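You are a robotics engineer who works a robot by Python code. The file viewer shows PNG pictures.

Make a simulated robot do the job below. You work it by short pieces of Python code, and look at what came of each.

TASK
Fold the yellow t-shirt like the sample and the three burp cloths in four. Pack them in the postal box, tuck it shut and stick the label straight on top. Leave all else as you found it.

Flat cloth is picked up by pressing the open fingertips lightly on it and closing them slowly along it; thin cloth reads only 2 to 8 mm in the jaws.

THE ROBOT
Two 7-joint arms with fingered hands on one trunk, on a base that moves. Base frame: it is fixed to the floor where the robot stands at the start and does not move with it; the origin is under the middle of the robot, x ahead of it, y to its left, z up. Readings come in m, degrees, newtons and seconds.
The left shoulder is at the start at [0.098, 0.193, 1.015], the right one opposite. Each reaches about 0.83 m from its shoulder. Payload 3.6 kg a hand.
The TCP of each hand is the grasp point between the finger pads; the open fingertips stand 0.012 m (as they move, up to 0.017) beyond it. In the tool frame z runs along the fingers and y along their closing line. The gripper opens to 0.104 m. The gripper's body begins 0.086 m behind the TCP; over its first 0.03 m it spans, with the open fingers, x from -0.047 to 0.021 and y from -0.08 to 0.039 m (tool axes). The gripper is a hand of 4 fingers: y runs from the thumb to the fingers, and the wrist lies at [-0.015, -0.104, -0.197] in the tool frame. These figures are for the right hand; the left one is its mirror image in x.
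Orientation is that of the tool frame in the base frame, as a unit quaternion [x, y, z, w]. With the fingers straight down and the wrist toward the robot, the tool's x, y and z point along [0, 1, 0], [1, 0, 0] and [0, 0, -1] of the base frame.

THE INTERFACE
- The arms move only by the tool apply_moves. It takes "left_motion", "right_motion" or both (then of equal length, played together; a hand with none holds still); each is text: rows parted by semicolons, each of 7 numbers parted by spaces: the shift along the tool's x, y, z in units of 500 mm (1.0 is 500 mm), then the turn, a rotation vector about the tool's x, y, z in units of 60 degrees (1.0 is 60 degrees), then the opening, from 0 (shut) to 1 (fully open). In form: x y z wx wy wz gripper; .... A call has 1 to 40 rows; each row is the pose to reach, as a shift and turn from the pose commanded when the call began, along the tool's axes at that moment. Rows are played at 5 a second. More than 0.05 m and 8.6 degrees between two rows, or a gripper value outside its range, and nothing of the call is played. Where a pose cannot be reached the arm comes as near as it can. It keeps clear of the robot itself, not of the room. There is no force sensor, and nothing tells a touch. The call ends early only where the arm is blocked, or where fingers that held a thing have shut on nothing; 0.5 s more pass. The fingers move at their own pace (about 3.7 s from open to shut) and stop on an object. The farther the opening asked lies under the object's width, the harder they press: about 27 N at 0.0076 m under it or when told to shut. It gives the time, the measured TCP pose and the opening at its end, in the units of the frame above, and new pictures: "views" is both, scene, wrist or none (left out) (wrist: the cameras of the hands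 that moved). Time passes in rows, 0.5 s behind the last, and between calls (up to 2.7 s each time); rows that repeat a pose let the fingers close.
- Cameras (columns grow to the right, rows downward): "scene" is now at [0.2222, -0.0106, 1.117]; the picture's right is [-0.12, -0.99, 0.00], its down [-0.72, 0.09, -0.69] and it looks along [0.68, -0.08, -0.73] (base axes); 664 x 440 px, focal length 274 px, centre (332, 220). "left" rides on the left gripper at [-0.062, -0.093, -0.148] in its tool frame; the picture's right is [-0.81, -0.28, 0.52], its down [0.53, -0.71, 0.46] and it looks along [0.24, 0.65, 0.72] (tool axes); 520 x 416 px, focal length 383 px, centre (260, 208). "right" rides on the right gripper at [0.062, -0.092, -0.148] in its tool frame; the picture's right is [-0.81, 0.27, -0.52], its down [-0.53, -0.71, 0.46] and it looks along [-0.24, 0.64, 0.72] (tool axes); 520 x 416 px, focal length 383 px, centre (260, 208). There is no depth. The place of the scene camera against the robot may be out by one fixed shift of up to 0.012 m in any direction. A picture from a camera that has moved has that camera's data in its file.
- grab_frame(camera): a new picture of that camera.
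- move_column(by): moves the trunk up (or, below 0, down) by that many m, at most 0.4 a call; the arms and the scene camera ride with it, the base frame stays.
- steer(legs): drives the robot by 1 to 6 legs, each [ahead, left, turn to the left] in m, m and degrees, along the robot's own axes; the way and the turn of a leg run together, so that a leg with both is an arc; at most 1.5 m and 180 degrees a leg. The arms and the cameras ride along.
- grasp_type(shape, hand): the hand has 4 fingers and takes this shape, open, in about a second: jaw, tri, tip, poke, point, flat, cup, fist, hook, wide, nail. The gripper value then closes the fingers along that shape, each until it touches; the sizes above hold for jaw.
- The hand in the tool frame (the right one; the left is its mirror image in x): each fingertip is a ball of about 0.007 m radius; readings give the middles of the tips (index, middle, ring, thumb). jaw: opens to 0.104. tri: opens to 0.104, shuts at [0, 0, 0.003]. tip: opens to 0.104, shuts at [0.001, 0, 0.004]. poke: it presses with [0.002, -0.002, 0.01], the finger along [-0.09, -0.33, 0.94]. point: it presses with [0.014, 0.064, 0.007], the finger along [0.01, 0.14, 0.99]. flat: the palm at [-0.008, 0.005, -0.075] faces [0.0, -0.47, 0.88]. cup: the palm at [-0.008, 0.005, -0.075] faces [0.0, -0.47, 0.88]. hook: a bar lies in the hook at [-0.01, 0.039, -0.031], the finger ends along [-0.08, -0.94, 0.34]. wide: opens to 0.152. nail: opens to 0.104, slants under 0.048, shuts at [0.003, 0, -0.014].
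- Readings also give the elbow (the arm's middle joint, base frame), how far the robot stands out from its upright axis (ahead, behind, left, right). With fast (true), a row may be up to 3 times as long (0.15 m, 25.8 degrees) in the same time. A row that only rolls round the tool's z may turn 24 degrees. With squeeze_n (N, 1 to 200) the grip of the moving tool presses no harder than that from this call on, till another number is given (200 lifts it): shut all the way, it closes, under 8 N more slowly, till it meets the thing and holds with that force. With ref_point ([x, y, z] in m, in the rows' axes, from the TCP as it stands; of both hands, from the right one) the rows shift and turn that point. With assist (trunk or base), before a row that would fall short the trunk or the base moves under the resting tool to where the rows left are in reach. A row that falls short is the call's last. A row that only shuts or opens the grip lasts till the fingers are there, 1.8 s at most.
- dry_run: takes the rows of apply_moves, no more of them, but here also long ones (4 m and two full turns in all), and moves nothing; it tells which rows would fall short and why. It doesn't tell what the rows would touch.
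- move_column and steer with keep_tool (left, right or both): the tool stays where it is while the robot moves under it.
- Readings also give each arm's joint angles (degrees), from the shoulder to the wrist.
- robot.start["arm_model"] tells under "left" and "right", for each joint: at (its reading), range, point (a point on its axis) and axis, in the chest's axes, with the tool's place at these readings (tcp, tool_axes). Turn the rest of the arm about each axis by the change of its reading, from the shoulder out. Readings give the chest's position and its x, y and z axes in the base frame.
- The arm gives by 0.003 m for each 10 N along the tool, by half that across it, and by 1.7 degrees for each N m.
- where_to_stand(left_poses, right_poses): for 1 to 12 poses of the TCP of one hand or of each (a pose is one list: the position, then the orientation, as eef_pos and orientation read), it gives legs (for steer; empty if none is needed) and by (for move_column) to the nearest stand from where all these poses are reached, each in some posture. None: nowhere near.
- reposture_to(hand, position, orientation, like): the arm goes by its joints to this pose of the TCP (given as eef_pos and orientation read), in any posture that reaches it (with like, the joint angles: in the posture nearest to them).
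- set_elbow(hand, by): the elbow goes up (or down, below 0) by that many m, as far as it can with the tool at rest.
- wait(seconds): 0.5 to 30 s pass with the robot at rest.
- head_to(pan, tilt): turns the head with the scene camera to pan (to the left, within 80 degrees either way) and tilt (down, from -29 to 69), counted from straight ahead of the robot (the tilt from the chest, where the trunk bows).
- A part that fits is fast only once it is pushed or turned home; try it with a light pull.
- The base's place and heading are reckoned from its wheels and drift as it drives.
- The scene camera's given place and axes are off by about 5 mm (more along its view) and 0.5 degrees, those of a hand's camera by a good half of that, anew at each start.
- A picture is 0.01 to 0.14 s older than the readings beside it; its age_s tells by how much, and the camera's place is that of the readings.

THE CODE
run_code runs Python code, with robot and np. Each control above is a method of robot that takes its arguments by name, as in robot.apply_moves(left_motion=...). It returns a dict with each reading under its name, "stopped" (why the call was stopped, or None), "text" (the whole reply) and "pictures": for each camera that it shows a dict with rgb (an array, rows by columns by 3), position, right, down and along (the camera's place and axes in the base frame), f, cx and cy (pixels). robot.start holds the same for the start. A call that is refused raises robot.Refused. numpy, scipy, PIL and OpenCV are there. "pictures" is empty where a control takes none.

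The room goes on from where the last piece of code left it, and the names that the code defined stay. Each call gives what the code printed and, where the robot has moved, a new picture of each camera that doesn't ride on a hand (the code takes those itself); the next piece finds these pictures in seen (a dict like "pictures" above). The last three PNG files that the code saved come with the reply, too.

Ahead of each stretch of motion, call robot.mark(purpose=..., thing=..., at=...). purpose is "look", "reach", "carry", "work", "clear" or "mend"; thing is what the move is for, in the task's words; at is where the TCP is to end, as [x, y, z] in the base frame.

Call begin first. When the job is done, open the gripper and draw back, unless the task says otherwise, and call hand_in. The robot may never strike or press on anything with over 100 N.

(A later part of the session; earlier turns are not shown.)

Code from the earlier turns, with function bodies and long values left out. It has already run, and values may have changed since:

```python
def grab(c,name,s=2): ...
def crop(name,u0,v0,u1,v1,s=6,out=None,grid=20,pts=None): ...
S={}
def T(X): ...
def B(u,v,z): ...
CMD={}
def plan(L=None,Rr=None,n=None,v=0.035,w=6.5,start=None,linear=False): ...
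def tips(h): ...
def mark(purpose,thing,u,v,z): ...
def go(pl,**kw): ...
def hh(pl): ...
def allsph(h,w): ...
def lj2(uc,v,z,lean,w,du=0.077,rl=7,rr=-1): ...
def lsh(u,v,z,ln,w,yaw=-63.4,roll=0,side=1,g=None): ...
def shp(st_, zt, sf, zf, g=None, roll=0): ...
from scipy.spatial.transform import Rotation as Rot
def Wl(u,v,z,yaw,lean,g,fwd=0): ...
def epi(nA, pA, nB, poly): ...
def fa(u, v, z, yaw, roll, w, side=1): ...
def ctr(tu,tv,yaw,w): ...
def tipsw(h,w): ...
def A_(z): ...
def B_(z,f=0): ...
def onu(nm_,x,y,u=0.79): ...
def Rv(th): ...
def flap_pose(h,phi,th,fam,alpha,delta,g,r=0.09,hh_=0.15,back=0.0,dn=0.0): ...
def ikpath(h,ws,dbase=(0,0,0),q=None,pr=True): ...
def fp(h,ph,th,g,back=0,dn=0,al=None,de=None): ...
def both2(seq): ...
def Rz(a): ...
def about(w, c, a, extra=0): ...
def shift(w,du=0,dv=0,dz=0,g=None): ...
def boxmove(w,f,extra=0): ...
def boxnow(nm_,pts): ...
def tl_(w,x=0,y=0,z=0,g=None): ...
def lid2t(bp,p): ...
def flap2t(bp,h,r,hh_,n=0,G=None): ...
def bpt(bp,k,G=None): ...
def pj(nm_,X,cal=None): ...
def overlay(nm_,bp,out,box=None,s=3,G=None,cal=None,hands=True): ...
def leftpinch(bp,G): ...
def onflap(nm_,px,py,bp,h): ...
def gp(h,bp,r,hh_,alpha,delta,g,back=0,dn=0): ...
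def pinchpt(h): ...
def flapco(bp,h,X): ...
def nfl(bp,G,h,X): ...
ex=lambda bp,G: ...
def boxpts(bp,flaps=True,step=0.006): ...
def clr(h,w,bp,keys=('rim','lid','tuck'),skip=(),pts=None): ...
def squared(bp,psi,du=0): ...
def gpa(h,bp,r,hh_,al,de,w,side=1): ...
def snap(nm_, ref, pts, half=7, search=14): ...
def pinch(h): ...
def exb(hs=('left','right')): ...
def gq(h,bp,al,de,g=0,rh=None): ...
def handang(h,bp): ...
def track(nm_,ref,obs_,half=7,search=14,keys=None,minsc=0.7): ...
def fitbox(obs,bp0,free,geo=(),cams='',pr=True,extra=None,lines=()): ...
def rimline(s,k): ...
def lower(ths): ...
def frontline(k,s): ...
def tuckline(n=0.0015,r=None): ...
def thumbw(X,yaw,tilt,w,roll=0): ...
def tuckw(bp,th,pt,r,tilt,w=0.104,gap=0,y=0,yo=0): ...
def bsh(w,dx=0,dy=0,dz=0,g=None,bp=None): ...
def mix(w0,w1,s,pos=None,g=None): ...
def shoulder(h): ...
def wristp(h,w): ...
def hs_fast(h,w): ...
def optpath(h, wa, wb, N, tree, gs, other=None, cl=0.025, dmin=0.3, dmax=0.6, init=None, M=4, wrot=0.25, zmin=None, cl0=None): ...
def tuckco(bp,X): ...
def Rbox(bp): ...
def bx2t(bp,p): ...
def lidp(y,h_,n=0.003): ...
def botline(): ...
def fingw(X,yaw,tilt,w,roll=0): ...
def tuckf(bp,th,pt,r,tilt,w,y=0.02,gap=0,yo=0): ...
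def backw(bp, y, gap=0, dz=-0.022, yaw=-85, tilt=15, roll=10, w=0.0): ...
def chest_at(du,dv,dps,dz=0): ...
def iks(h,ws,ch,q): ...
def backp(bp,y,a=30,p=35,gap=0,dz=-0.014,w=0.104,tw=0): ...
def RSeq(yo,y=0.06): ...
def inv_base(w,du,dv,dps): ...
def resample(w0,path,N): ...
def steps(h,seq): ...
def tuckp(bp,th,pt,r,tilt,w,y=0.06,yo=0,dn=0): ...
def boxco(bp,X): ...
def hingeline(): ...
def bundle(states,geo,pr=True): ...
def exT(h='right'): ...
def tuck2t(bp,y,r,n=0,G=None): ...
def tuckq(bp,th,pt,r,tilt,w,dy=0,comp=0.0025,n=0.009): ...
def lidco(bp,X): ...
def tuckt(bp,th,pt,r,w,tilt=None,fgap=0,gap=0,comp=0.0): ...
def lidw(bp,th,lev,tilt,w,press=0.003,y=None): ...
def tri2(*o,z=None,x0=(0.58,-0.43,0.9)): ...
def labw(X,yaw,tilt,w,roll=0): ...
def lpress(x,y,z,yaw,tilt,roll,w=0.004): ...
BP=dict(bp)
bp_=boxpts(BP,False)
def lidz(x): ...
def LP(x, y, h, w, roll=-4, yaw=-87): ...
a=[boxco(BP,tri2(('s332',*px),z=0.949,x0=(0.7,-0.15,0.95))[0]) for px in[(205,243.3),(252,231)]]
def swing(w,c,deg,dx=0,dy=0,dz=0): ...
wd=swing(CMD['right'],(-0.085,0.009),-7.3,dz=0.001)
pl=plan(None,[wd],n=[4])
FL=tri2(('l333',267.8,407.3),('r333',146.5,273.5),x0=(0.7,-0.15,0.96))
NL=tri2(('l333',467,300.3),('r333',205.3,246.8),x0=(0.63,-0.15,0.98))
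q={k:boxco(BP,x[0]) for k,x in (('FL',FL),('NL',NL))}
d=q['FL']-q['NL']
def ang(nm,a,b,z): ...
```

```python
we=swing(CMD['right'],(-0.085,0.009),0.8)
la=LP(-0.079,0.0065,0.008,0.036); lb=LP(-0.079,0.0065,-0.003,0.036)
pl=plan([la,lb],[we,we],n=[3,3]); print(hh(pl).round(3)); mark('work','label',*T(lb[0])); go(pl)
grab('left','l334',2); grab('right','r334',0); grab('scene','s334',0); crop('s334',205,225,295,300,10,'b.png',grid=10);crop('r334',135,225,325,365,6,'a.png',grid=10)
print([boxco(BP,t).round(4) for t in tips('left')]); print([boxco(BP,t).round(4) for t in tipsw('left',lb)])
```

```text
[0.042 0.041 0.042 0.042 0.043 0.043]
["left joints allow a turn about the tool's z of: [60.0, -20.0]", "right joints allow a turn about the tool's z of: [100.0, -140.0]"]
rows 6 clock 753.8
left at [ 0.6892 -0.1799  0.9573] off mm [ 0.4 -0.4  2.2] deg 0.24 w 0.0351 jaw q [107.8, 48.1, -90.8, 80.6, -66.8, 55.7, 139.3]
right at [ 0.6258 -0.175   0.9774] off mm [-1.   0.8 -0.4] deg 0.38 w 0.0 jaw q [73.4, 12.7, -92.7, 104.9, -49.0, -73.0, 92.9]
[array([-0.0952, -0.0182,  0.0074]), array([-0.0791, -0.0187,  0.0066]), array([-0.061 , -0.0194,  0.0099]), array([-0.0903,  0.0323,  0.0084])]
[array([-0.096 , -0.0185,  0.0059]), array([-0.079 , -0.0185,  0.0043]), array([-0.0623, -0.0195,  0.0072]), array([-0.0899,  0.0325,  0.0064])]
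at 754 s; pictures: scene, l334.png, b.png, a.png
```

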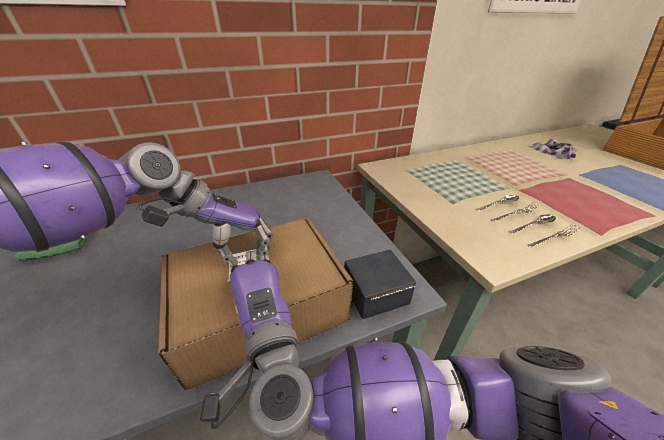

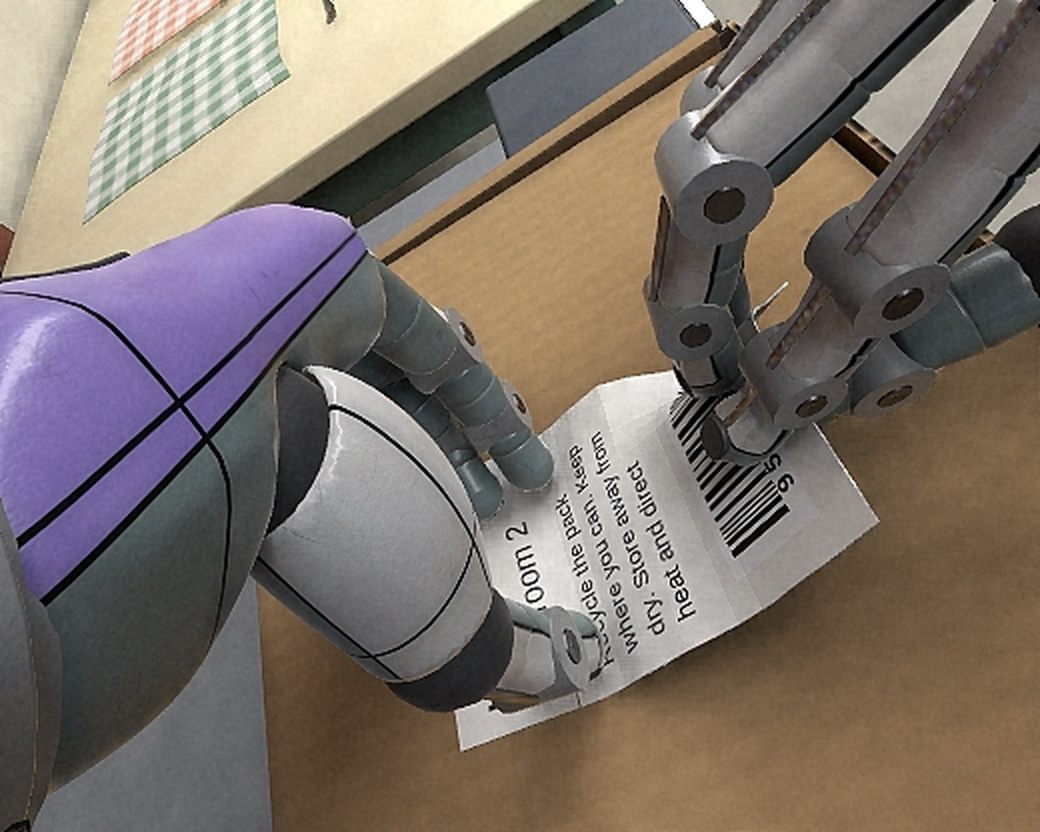

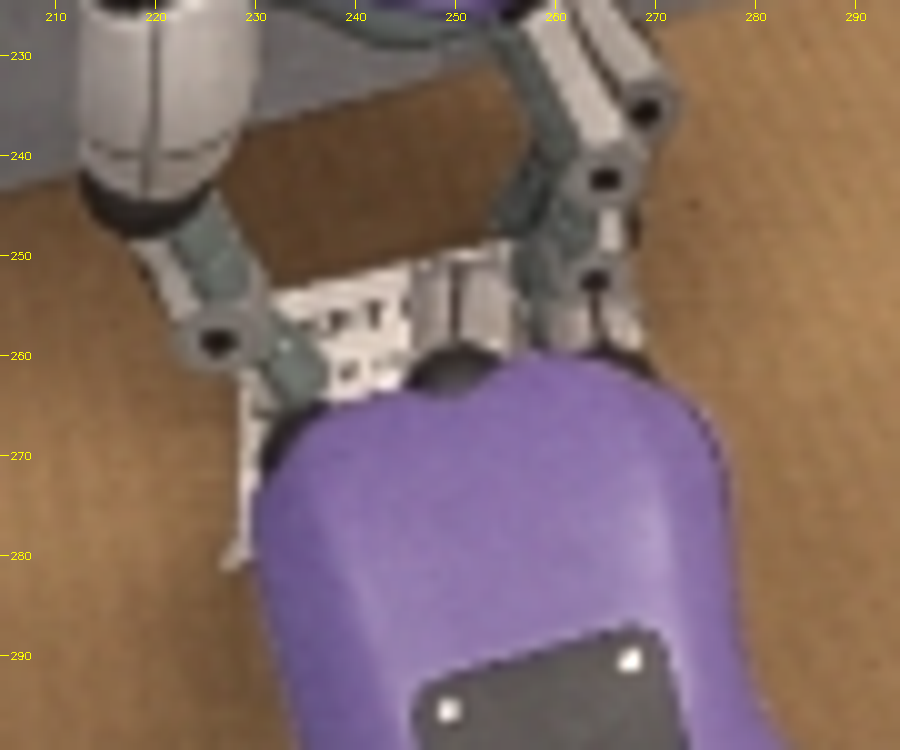

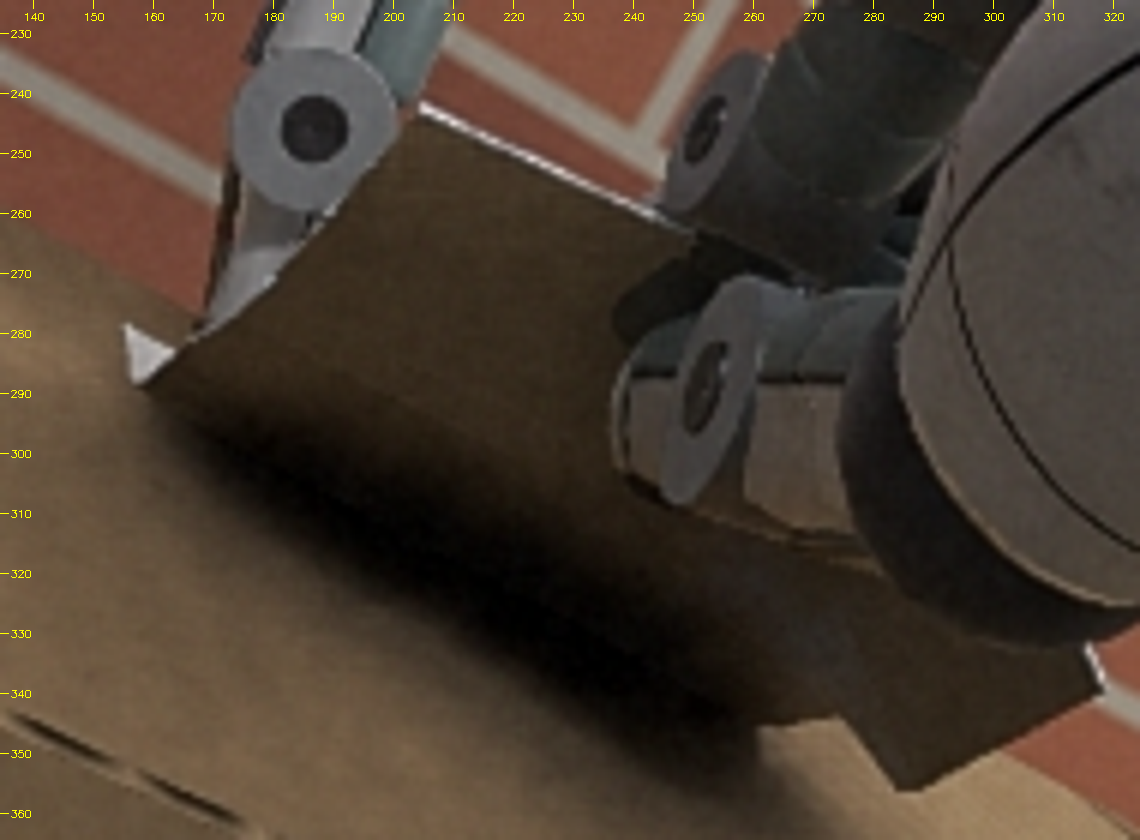

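```python
crop('l334',215,170,455,390,5,'a.png',grid=10)
FL=tri2(('l334',230.3,375),('r334',155.3,278.3),x0=(0.7,-0.15,0.96)); NL=tri2(('l334',439,260),('r334',204.3,241.5),x0=(0.63,-0.15,0.98))
q={k:boxco(BP,x[0]) for k,x in (('FL',FL),('NL',NL))}; print(FL,NL,q)
d=q['FL']-q['NL']; print('left edge',np.degrees(np.arctan2(d[1],d[0])),np.linalg.norm(d))
print(ang('l334',(230.3,375),(227.5,355),0.001),ang('l334',(230.3,375),(290,353.5),0.001),sep='\n')
print(ang('s334',(231.5,253.2),(254.5,248.3),0.002))
print([boxco(BP,t).round(4) for t in tips('right')])
```

```text
(array([ 0.7202, -0.1466,  0.9482]), np.float64(2.4)) (array([ 0.6173, -0.1421,  0.9813]), np.float64(3.0)) {'FL': array([-0.0567,  0.0378,  0.0022]), 'NL': array([-0.1592,  0.0476,  0.0353])}
left edge -5.477942086995623 0.10818627454534142
(array([-0.056 ,  0.0366,  0.001 ]), array([-0.0569,  0.0271,  0.001 ]), np.float64(-5.99))
(array([-0.056 ,  0.0366,  0.001 ]), array([-0.0875,  0.0401,  0.001 ]), np.float64(-6.4))
(array([-0.052,  0.03 ,  0.002]), array([-0.0567, -0.0161,  0.002 ]), np.float64(-5.82))
[array([-0.147 ,  0.0194,  0.032 ]), array([-0.1483,  0.0022,  0.0351]), array([-0.1564, -0.013 ,  0.0297]), array([-0.1532,  0.0138,  0.024 ])]
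at 754 s; pictures: a.png
```

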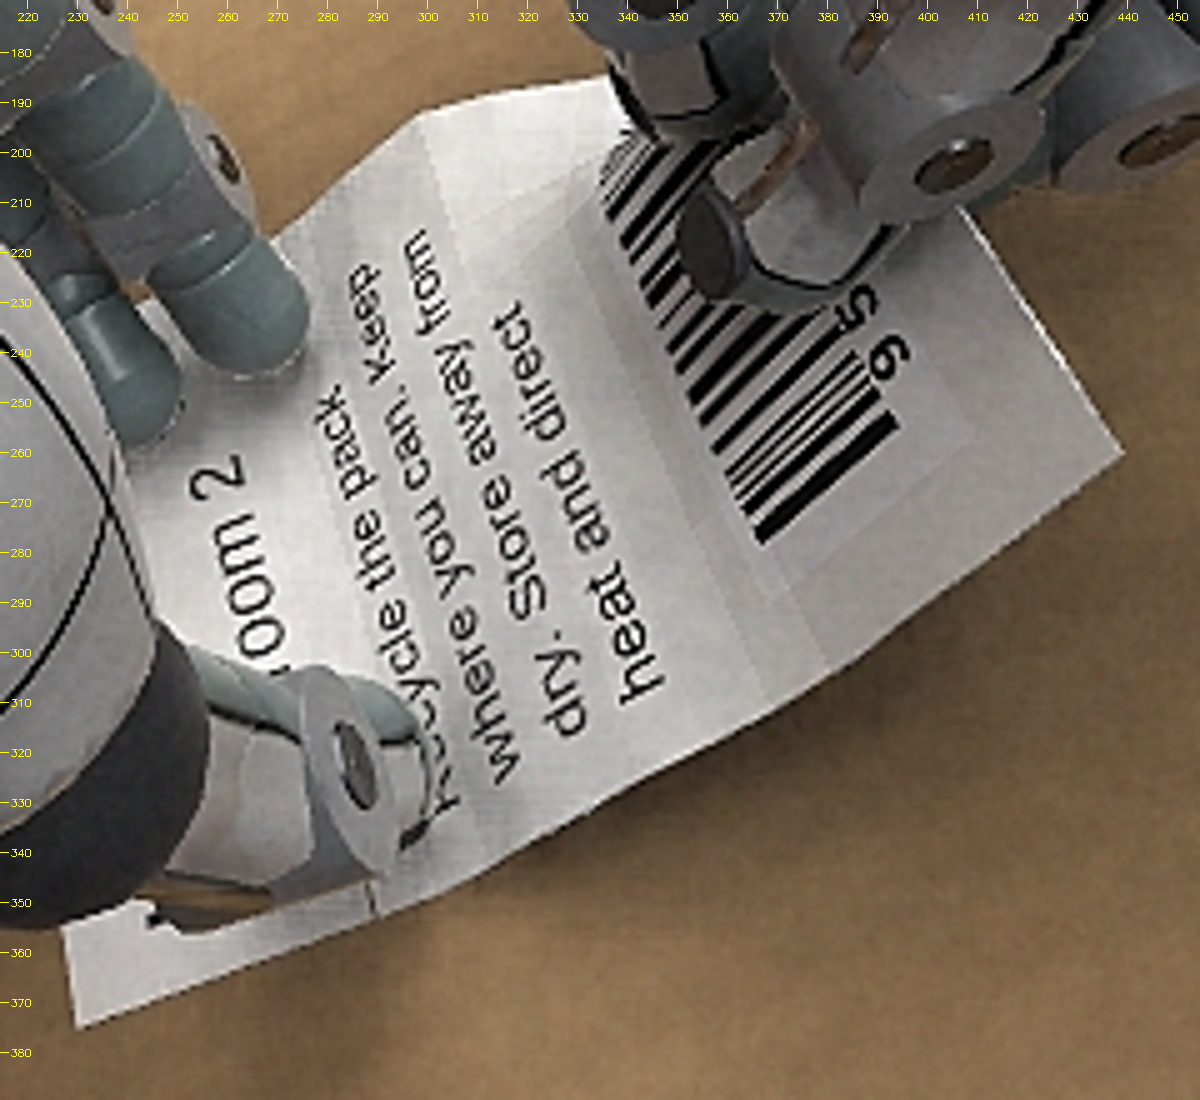

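```python
lc=LP(-0.075,0.0065,0.008,0.036)
mark('mend','label',*T(lc[0])); go(plan([lc],None,n=[2]))
grab('left','l335',2); grab('right','r335',0); grab('scene','s335',0); crop('s335',205,225,295,300,10,'b.png',grid=10);crop('r335',135,225,325,365,6,'a.png',grid=10)
print([boxco(BP,t).round(4) for t in tips('right')])
```

```text
["left joints allow a turn about the tool's z of: [60.0, -20.0]"]
rows 2 clock 754.6
left at [ 0.693  -0.1788  0.9667] off mm [0.1 0.6 0.5] deg 0.12 w 0.0349 jaw q [108.7, 47.9, -90.4, 79.8, -66.4, 57.1, 139.3]
right at [ 0.6265 -0.1755  0.9776] off mm [-0.4  0.3 -0.2] deg 0.46 w 0.0 jaw q [73.5, 12.7, -92.6, 104.8, -48.9, -72.9, 92.9]
[array([-0.1466,  0.0226,  0.0311]), array([-0.1477,  0.0018,  0.0344]), array([-0.1559, -0.0135,  0.0299]), array([-0.1529,  0.0145,  0.0235])]
at 755 s; pictures: scene, l335.png, b.png, a.png
```

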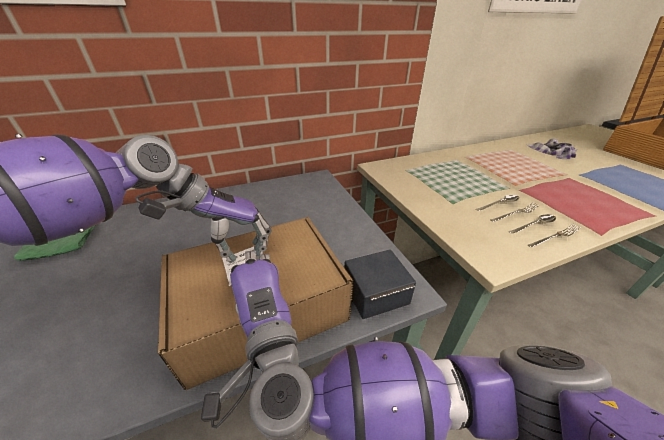

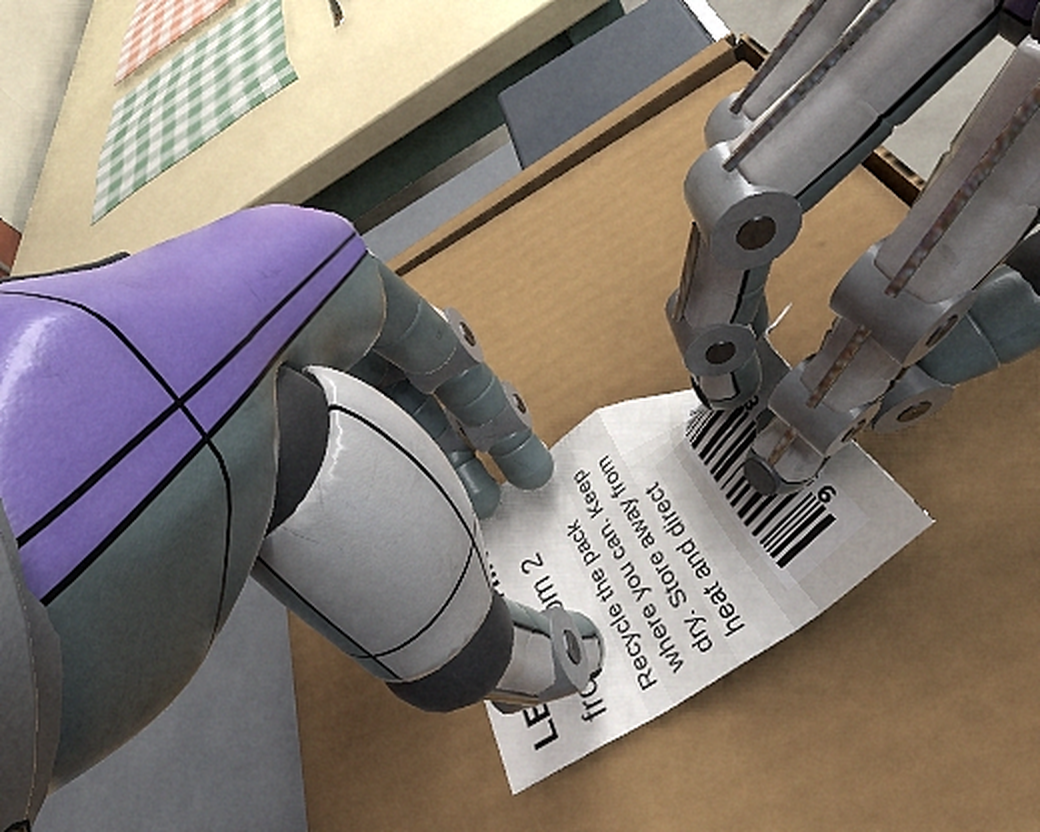

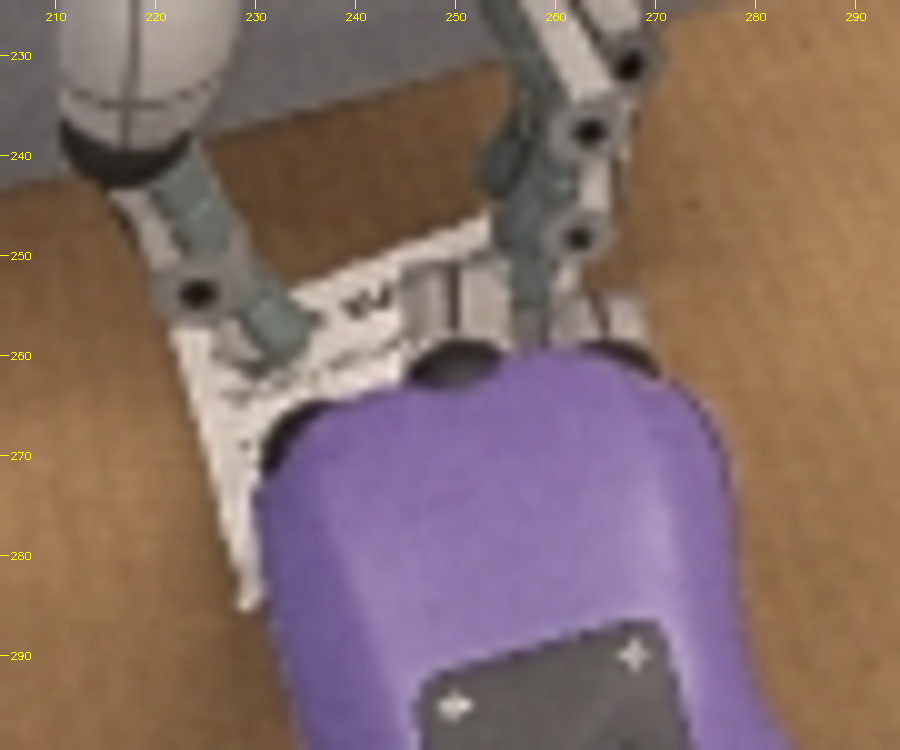

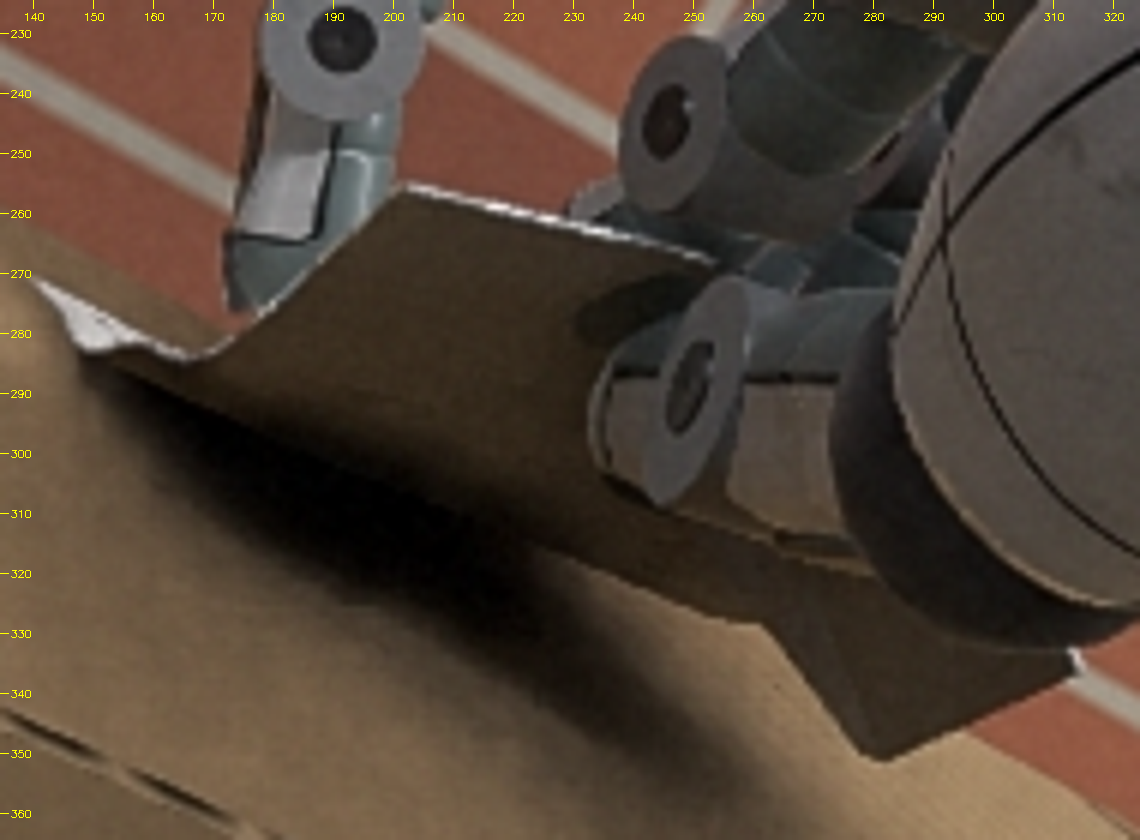

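```python
crop('l335',230,180,480,410,4,'a.png',grid=10)
FL=tri2(('l335',256.3,397),('r335',139.5,271),x0=(0.7,-0.15,0.96)); NL=tri2(('l335',467.3,259.8),('r335',202.3,255.5),x0=(0.63,-0.15,0.98))
q={k:boxco(BP,x[0]) for k,x in (('FL',FL),('NL',NL))}; print(FL,NL,q)
d=q['FL']-q['NL']; print('left edge',np.degrees(np.arctan2(d[1],d[0])),np.linalg.norm(d))
print(ang('l335',(256.3,397),(241.7,350),0.001),ang('l335',(256.3,397),(330,358.5),0.001),sep='\n')
print(ang('s335',(233.3,253),(252.8,245.6),0.002))
print(S['text'][:3000] if 'text' in S else S.keys())
```

```text
(array([ 0.718 , -0.1349,  0.9476]), np.float64(1.7)) (array([ 0.6111, -0.1432,  0.9752]), np.float64(2.0)) {'FL': array([-0.0583,  0.0496,  0.0016]), 'NL': array([-0.1655,  0.0469,  0.0292])}
left edge 1.4657982081341112 0.11071702669418106
(array([-0.058 ,  0.0489,  0.001 ]), array([-0.0568,  0.0253,  0.001 ]), np.float64(2.86))
(array([-0.058 ,  0.0489,  0.001 ]), array([-0.0977,  0.0477,  0.001 ]), np.float64(1.65))
(array([-0.0529,  0.0266,  0.002 ]), array([-0.0467, -0.0146,  0.002 ]), np.float64(8.52))
dict_keys(['stopped', 'clock', 'left_eef_pos', 'left_orientation', 'left_width', 'left_shape', 'left_fingertips', 'left_joint angles', 'left_elbow', 'right_eef_pos', 'right_orientation', 'right_width', 'right_shape', 'right_fingertips', 'right_joint angles', 'right_elbow', 'trunk travel left (down, up)', 'robot x, y, heading', 'stands out', 'chest position', 'chest axes', 'head pan, tilt', "left joints allow a turn about the tool's z of", "right joints allow a turn about the tool's z of", 'stopped in row 12 (left hand)', 'stopped in row 4 (left hand)', 'right hand out of reach, approached as far as the arm can', 'stopped in row 2 (left hand)', 'stopped in row 20 (right hand)'])
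at 755 s; pictures: a.png
```

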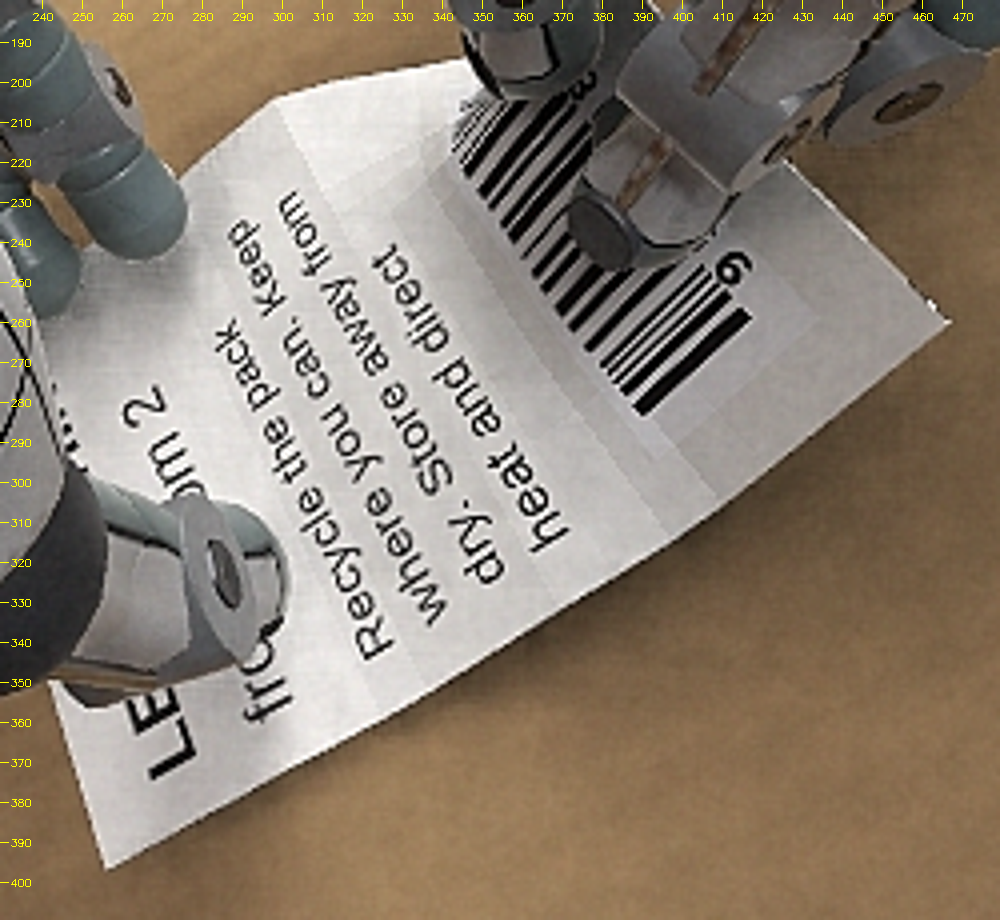

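```python
c=(-0.085,0.002)
wf=swing(we,c,6.0); la2=swing(la,c,6.0,dy=-0.003); lb2=swing(lb,c,6.0,dy=-0.003)
print(clr('right',wf,BP,('rim','lid'),pts=bp_))
pl=plan([la2,lb2],[wf,wf],n=[4,3]); print(hh(pl).round(3)); mark('mend','label',*T(lb2[0])); go(pl)
grab('left','l336',0); grab('right','r336',0); grab('scene','s336',0); crop('s336',205,225,295,300,10,'b.png',grid=10);crop('r336',135,225,325,365,6,'c.png',grid=10); crop('l336',215,170,455,390,5,'a.png',grid=10)
print([boxco(BP,t).round(4) for t in tips('right')]);print([boxco(BP,t).round(4) for t in tips('left')])
```

```text
{'rim': (0.009, 36), 'lid': (0.015, 34)}
[0.044 0.043 0.042 0.042 0.042 0.043 0.043]
["left joints allow a turn about the tool's z of: [70.0, -10.0]", "right joints allow a turn about the tool's z of: [110.0, -200.0]"]
rows 7 clock 756.7
left at [ 0.6891 -0.1829  0.9571] off mm [0.5 0.2 2. ] deg 0.07 w 0.0352 jaw q [108.7, 49.2, -92.4, 84.1, -70.9, 51.7, 148.6]
right at [ 0.6254 -0.1828  0.9773] off mm [-0.9  0.2 -0.5] deg 0.12 w 0.0 jaw q [76.1, 17.7, -94.0, 106.9, -48.8, -65.6, 97.2]
[array([-0.1484,  0.0125,  0.0326]), array([-0.1483, -0.0044,  0.0332]), array([-0.1542, -0.0209,  0.0296]), array([-0.1538,  0.0074,  0.0238])]
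[array([-0.0928, -0.0217,  0.0071]), array([-0.0767, -0.0205,  0.0063]), array([-0.0587, -0.0192,  0.0096]), array([-0.0934,  0.0291,  0.0083])]
at 757 s; pictures: scene, b.png, c.png, a.png
```

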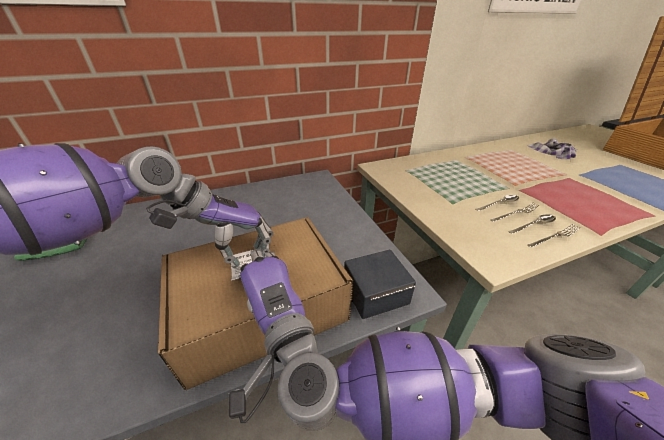

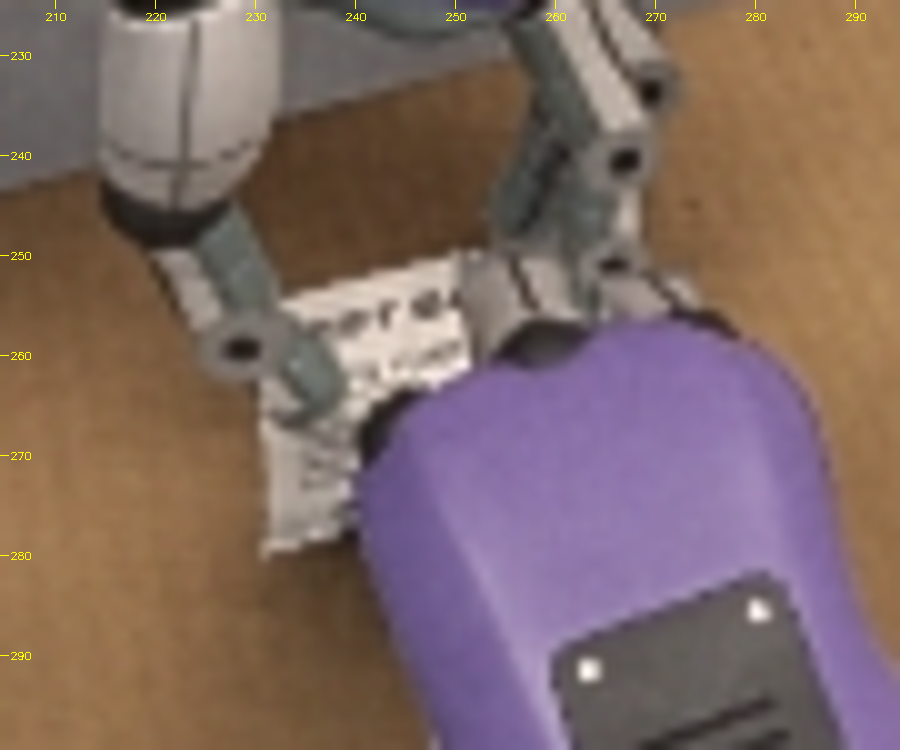

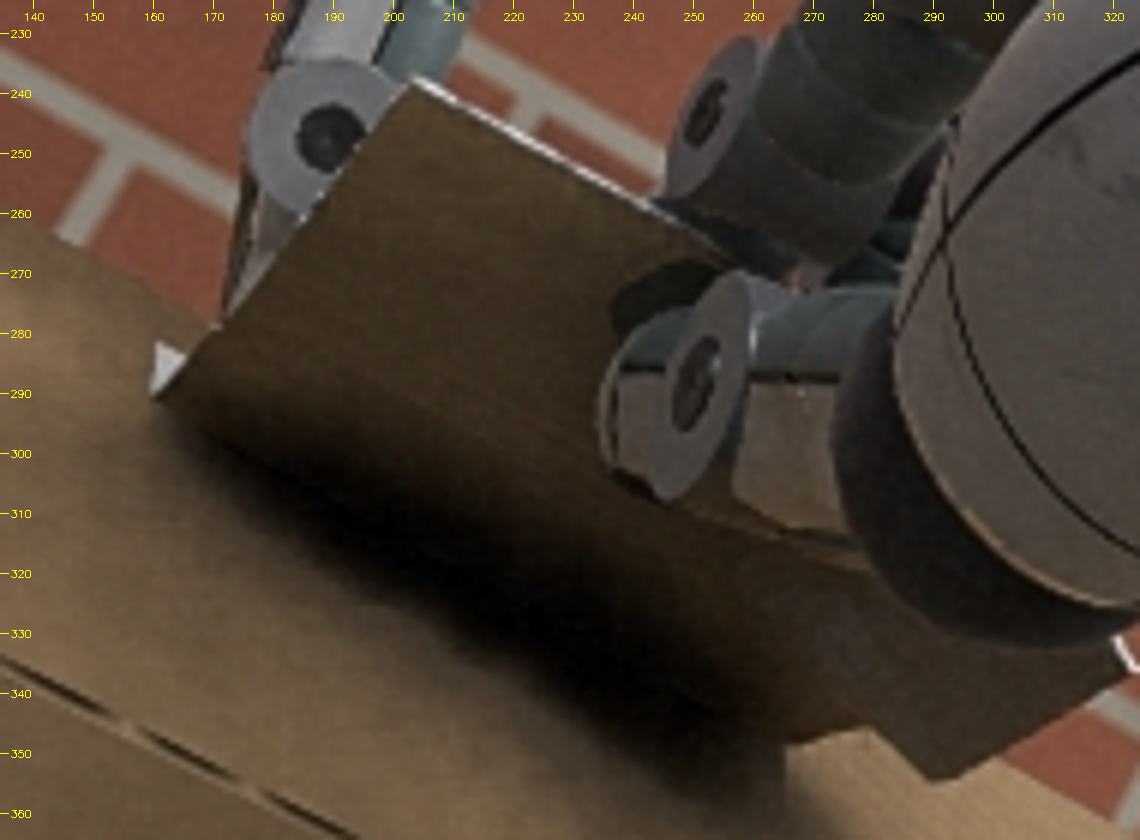

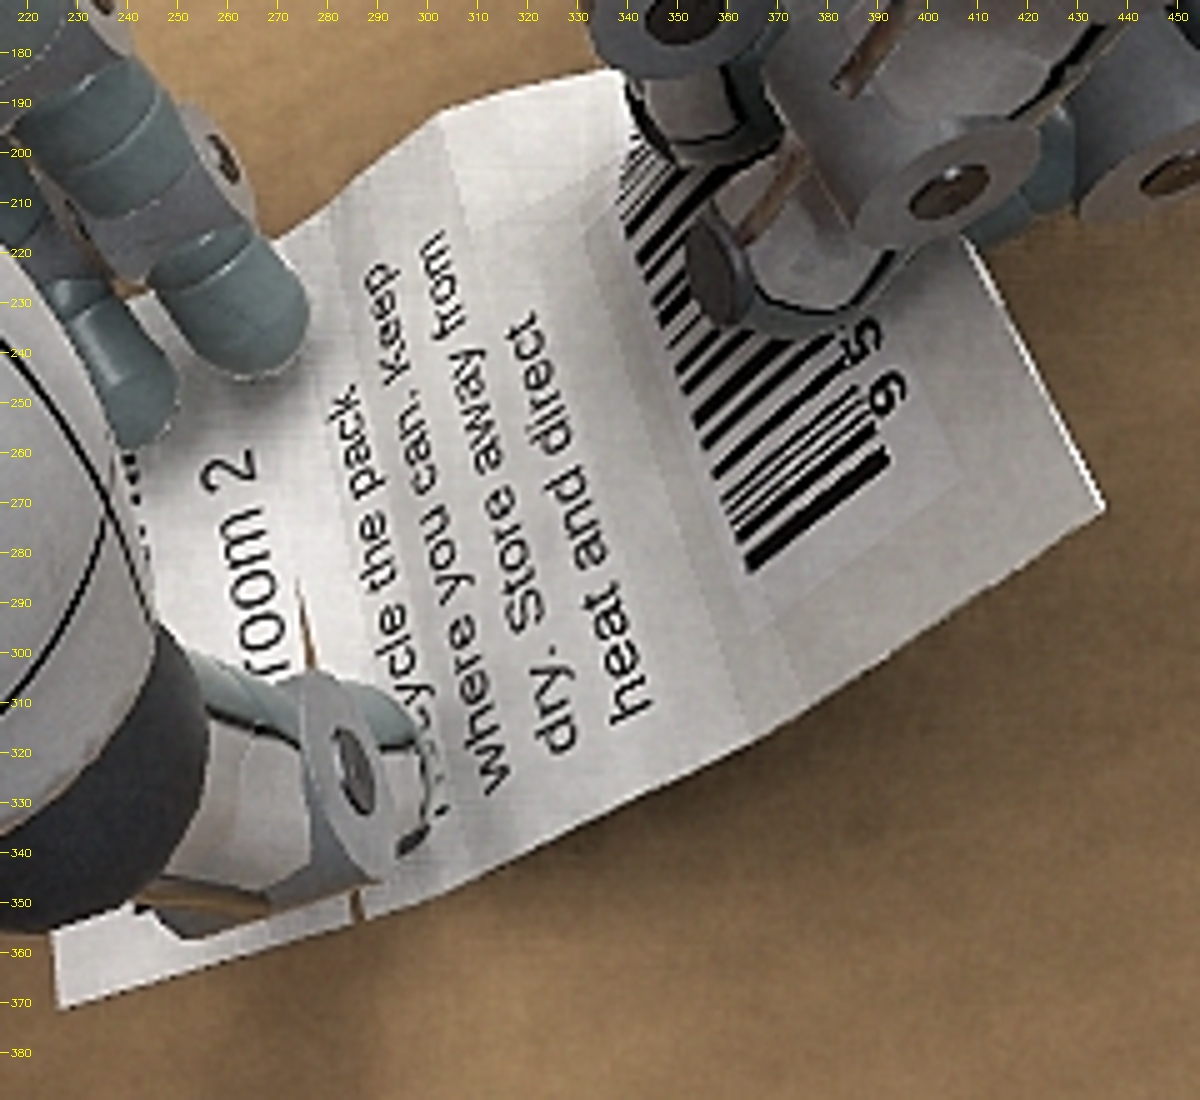

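```python
FL=tri2(('l336',226.2,371.2),('r336',160.5,281.3),x0=(0.7,-0.15,0.96)); NL=tri2(('l336',435.2,271.3),('r336',203.3,237.3),x0=(0.63,-0.15,0.98))
q={k:boxco(BP,x[0]) for k,x in (('FL',FL),('NL',NL))}; print(FL,NL,q)
d=q['FL']-q['NL']; print('left edge',np.degrees(np.arctan2(d[1],d[0])),np.linalg.norm(d))
print(ang('l336',(226.2,371.2),(224.8,355.5),0.001),ang('l336',(226.2,371.2),(286,353.7),0.001),ang('l336',(286,353.7),(274,286),0.0),sep='\n')
print(ang('s336',(232.5,254.3),(249.5,249.8),0.002))
print(ang('l336',(243,229),(269,217.5),0.001))
overlay('l336',BP,'a.png',None,2,hands=False)
```

```text
(array([ 0.7184, -0.1487,  0.948 ]), np.float64(2.8)) (array([ 0.6162, -0.1495,  0.9825]), np.float64(2.3)) {'FL': array([-0.0586,  0.0358,  0.002 ]), 'NL': array([-0.1607,  0.0403,  0.0365])}
left edge -2.525401152992123 0.10786904097098489
(array([-0.058 ,  0.0347,  0.001 ]), array([-0.0583,  0.0273,  0.001 ]), np.float64(-2.97))
(array([-0.058 ,  0.0347,  0.001 ]), array([-0.0896,  0.0366,  0.001 ]), np.float64(-3.52))
(array([-0.0893,  0.0362,  0.    ]), array([-0.0912,  0.0023,  0.    ]), np.float64(-3.14))
(array([-0.0562,  0.0286,  0.002 ]), array([-0.057 , -0.0057,  0.002 ]), np.float64(-1.47))
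(array([-0.081 , -0.0388,  0.001 ]), array([-0.0981, -0.0383,  0.001 ]), np.float64(-1.97))
at 757 s; pictures: a.png
```

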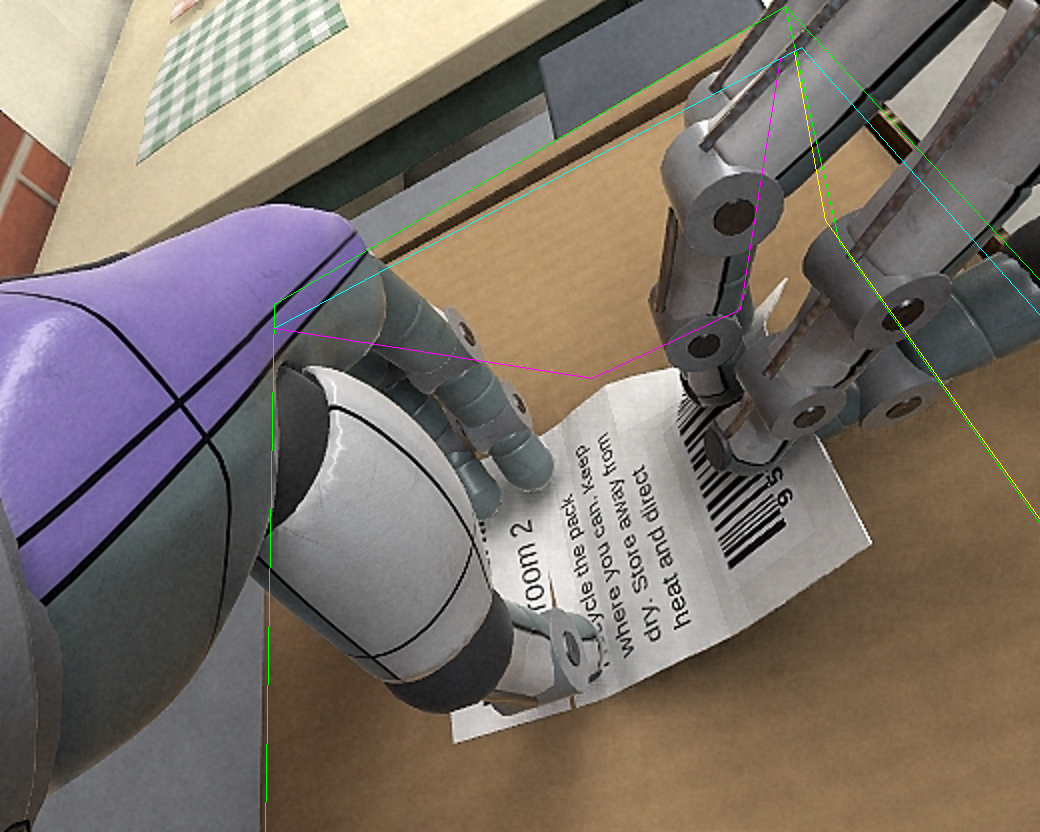

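```python
c=(-0.085,0.002)
wg=swing(wf,c,2.9); lg=swing(lb2,c,2.9,dz=0.0008)
pl=plan([lg],[wg],n=[3]); mark('mend','label',*T(lg[0])); go(pl)
grab('left','l337',0); grab('right','r337',0); grab('scene','s337',0); crop('s337',205,225,295,300,10,'b.png',grid=10); crop('l337',215,170,455,390,5,'a.png',grid=10); overlay('l337',BP,'c.png',None,2,hands=False)
print([boxco(BP,t).round(4) for t in tips('right')]);print([boxco(BP,t).round(4) for t in tips('left')])
```

```text
["left joints allow a turn about the tool's z of: [70.0, -10.0]", "right joints allow a turn about the tool's z of: [120.0, -210.0]"]
rows 3 clock 757.9
left at [ 0.6892 -0.1831  0.9569] off mm [0.7 0.3 1. ] deg 0.36 w 0.0354 jaw q [109.2, 49.8, -93.2, 85.7, -73.0, 50.0, 152.7]
right at [ 0.6259 -0.185   0.9773] off mm [-0.5  1.3 -0.5] deg 0.27 w 0.0 jaw q [77.0, 19.7, -94.1, 107.4, -49.1, -61.9, 99.1]
[array([-0.1484,  0.0066,  0.0321]), array([-0.1474, -0.0065,  0.0332]), array([-0.1526, -0.0232,  0.0296]), array([-0.1551,  0.004 ,  0.0244])]
[array([-0.0916, -0.0219,  0.0069]), array([-0.0756, -0.02  ,  0.0061]), array([-0.0576, -0.018 ,  0.0095]), array([-0.0942,  0.0277,  0.0073])]
at 758 s; pictures: scene, b.png, a.png, c.png
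```

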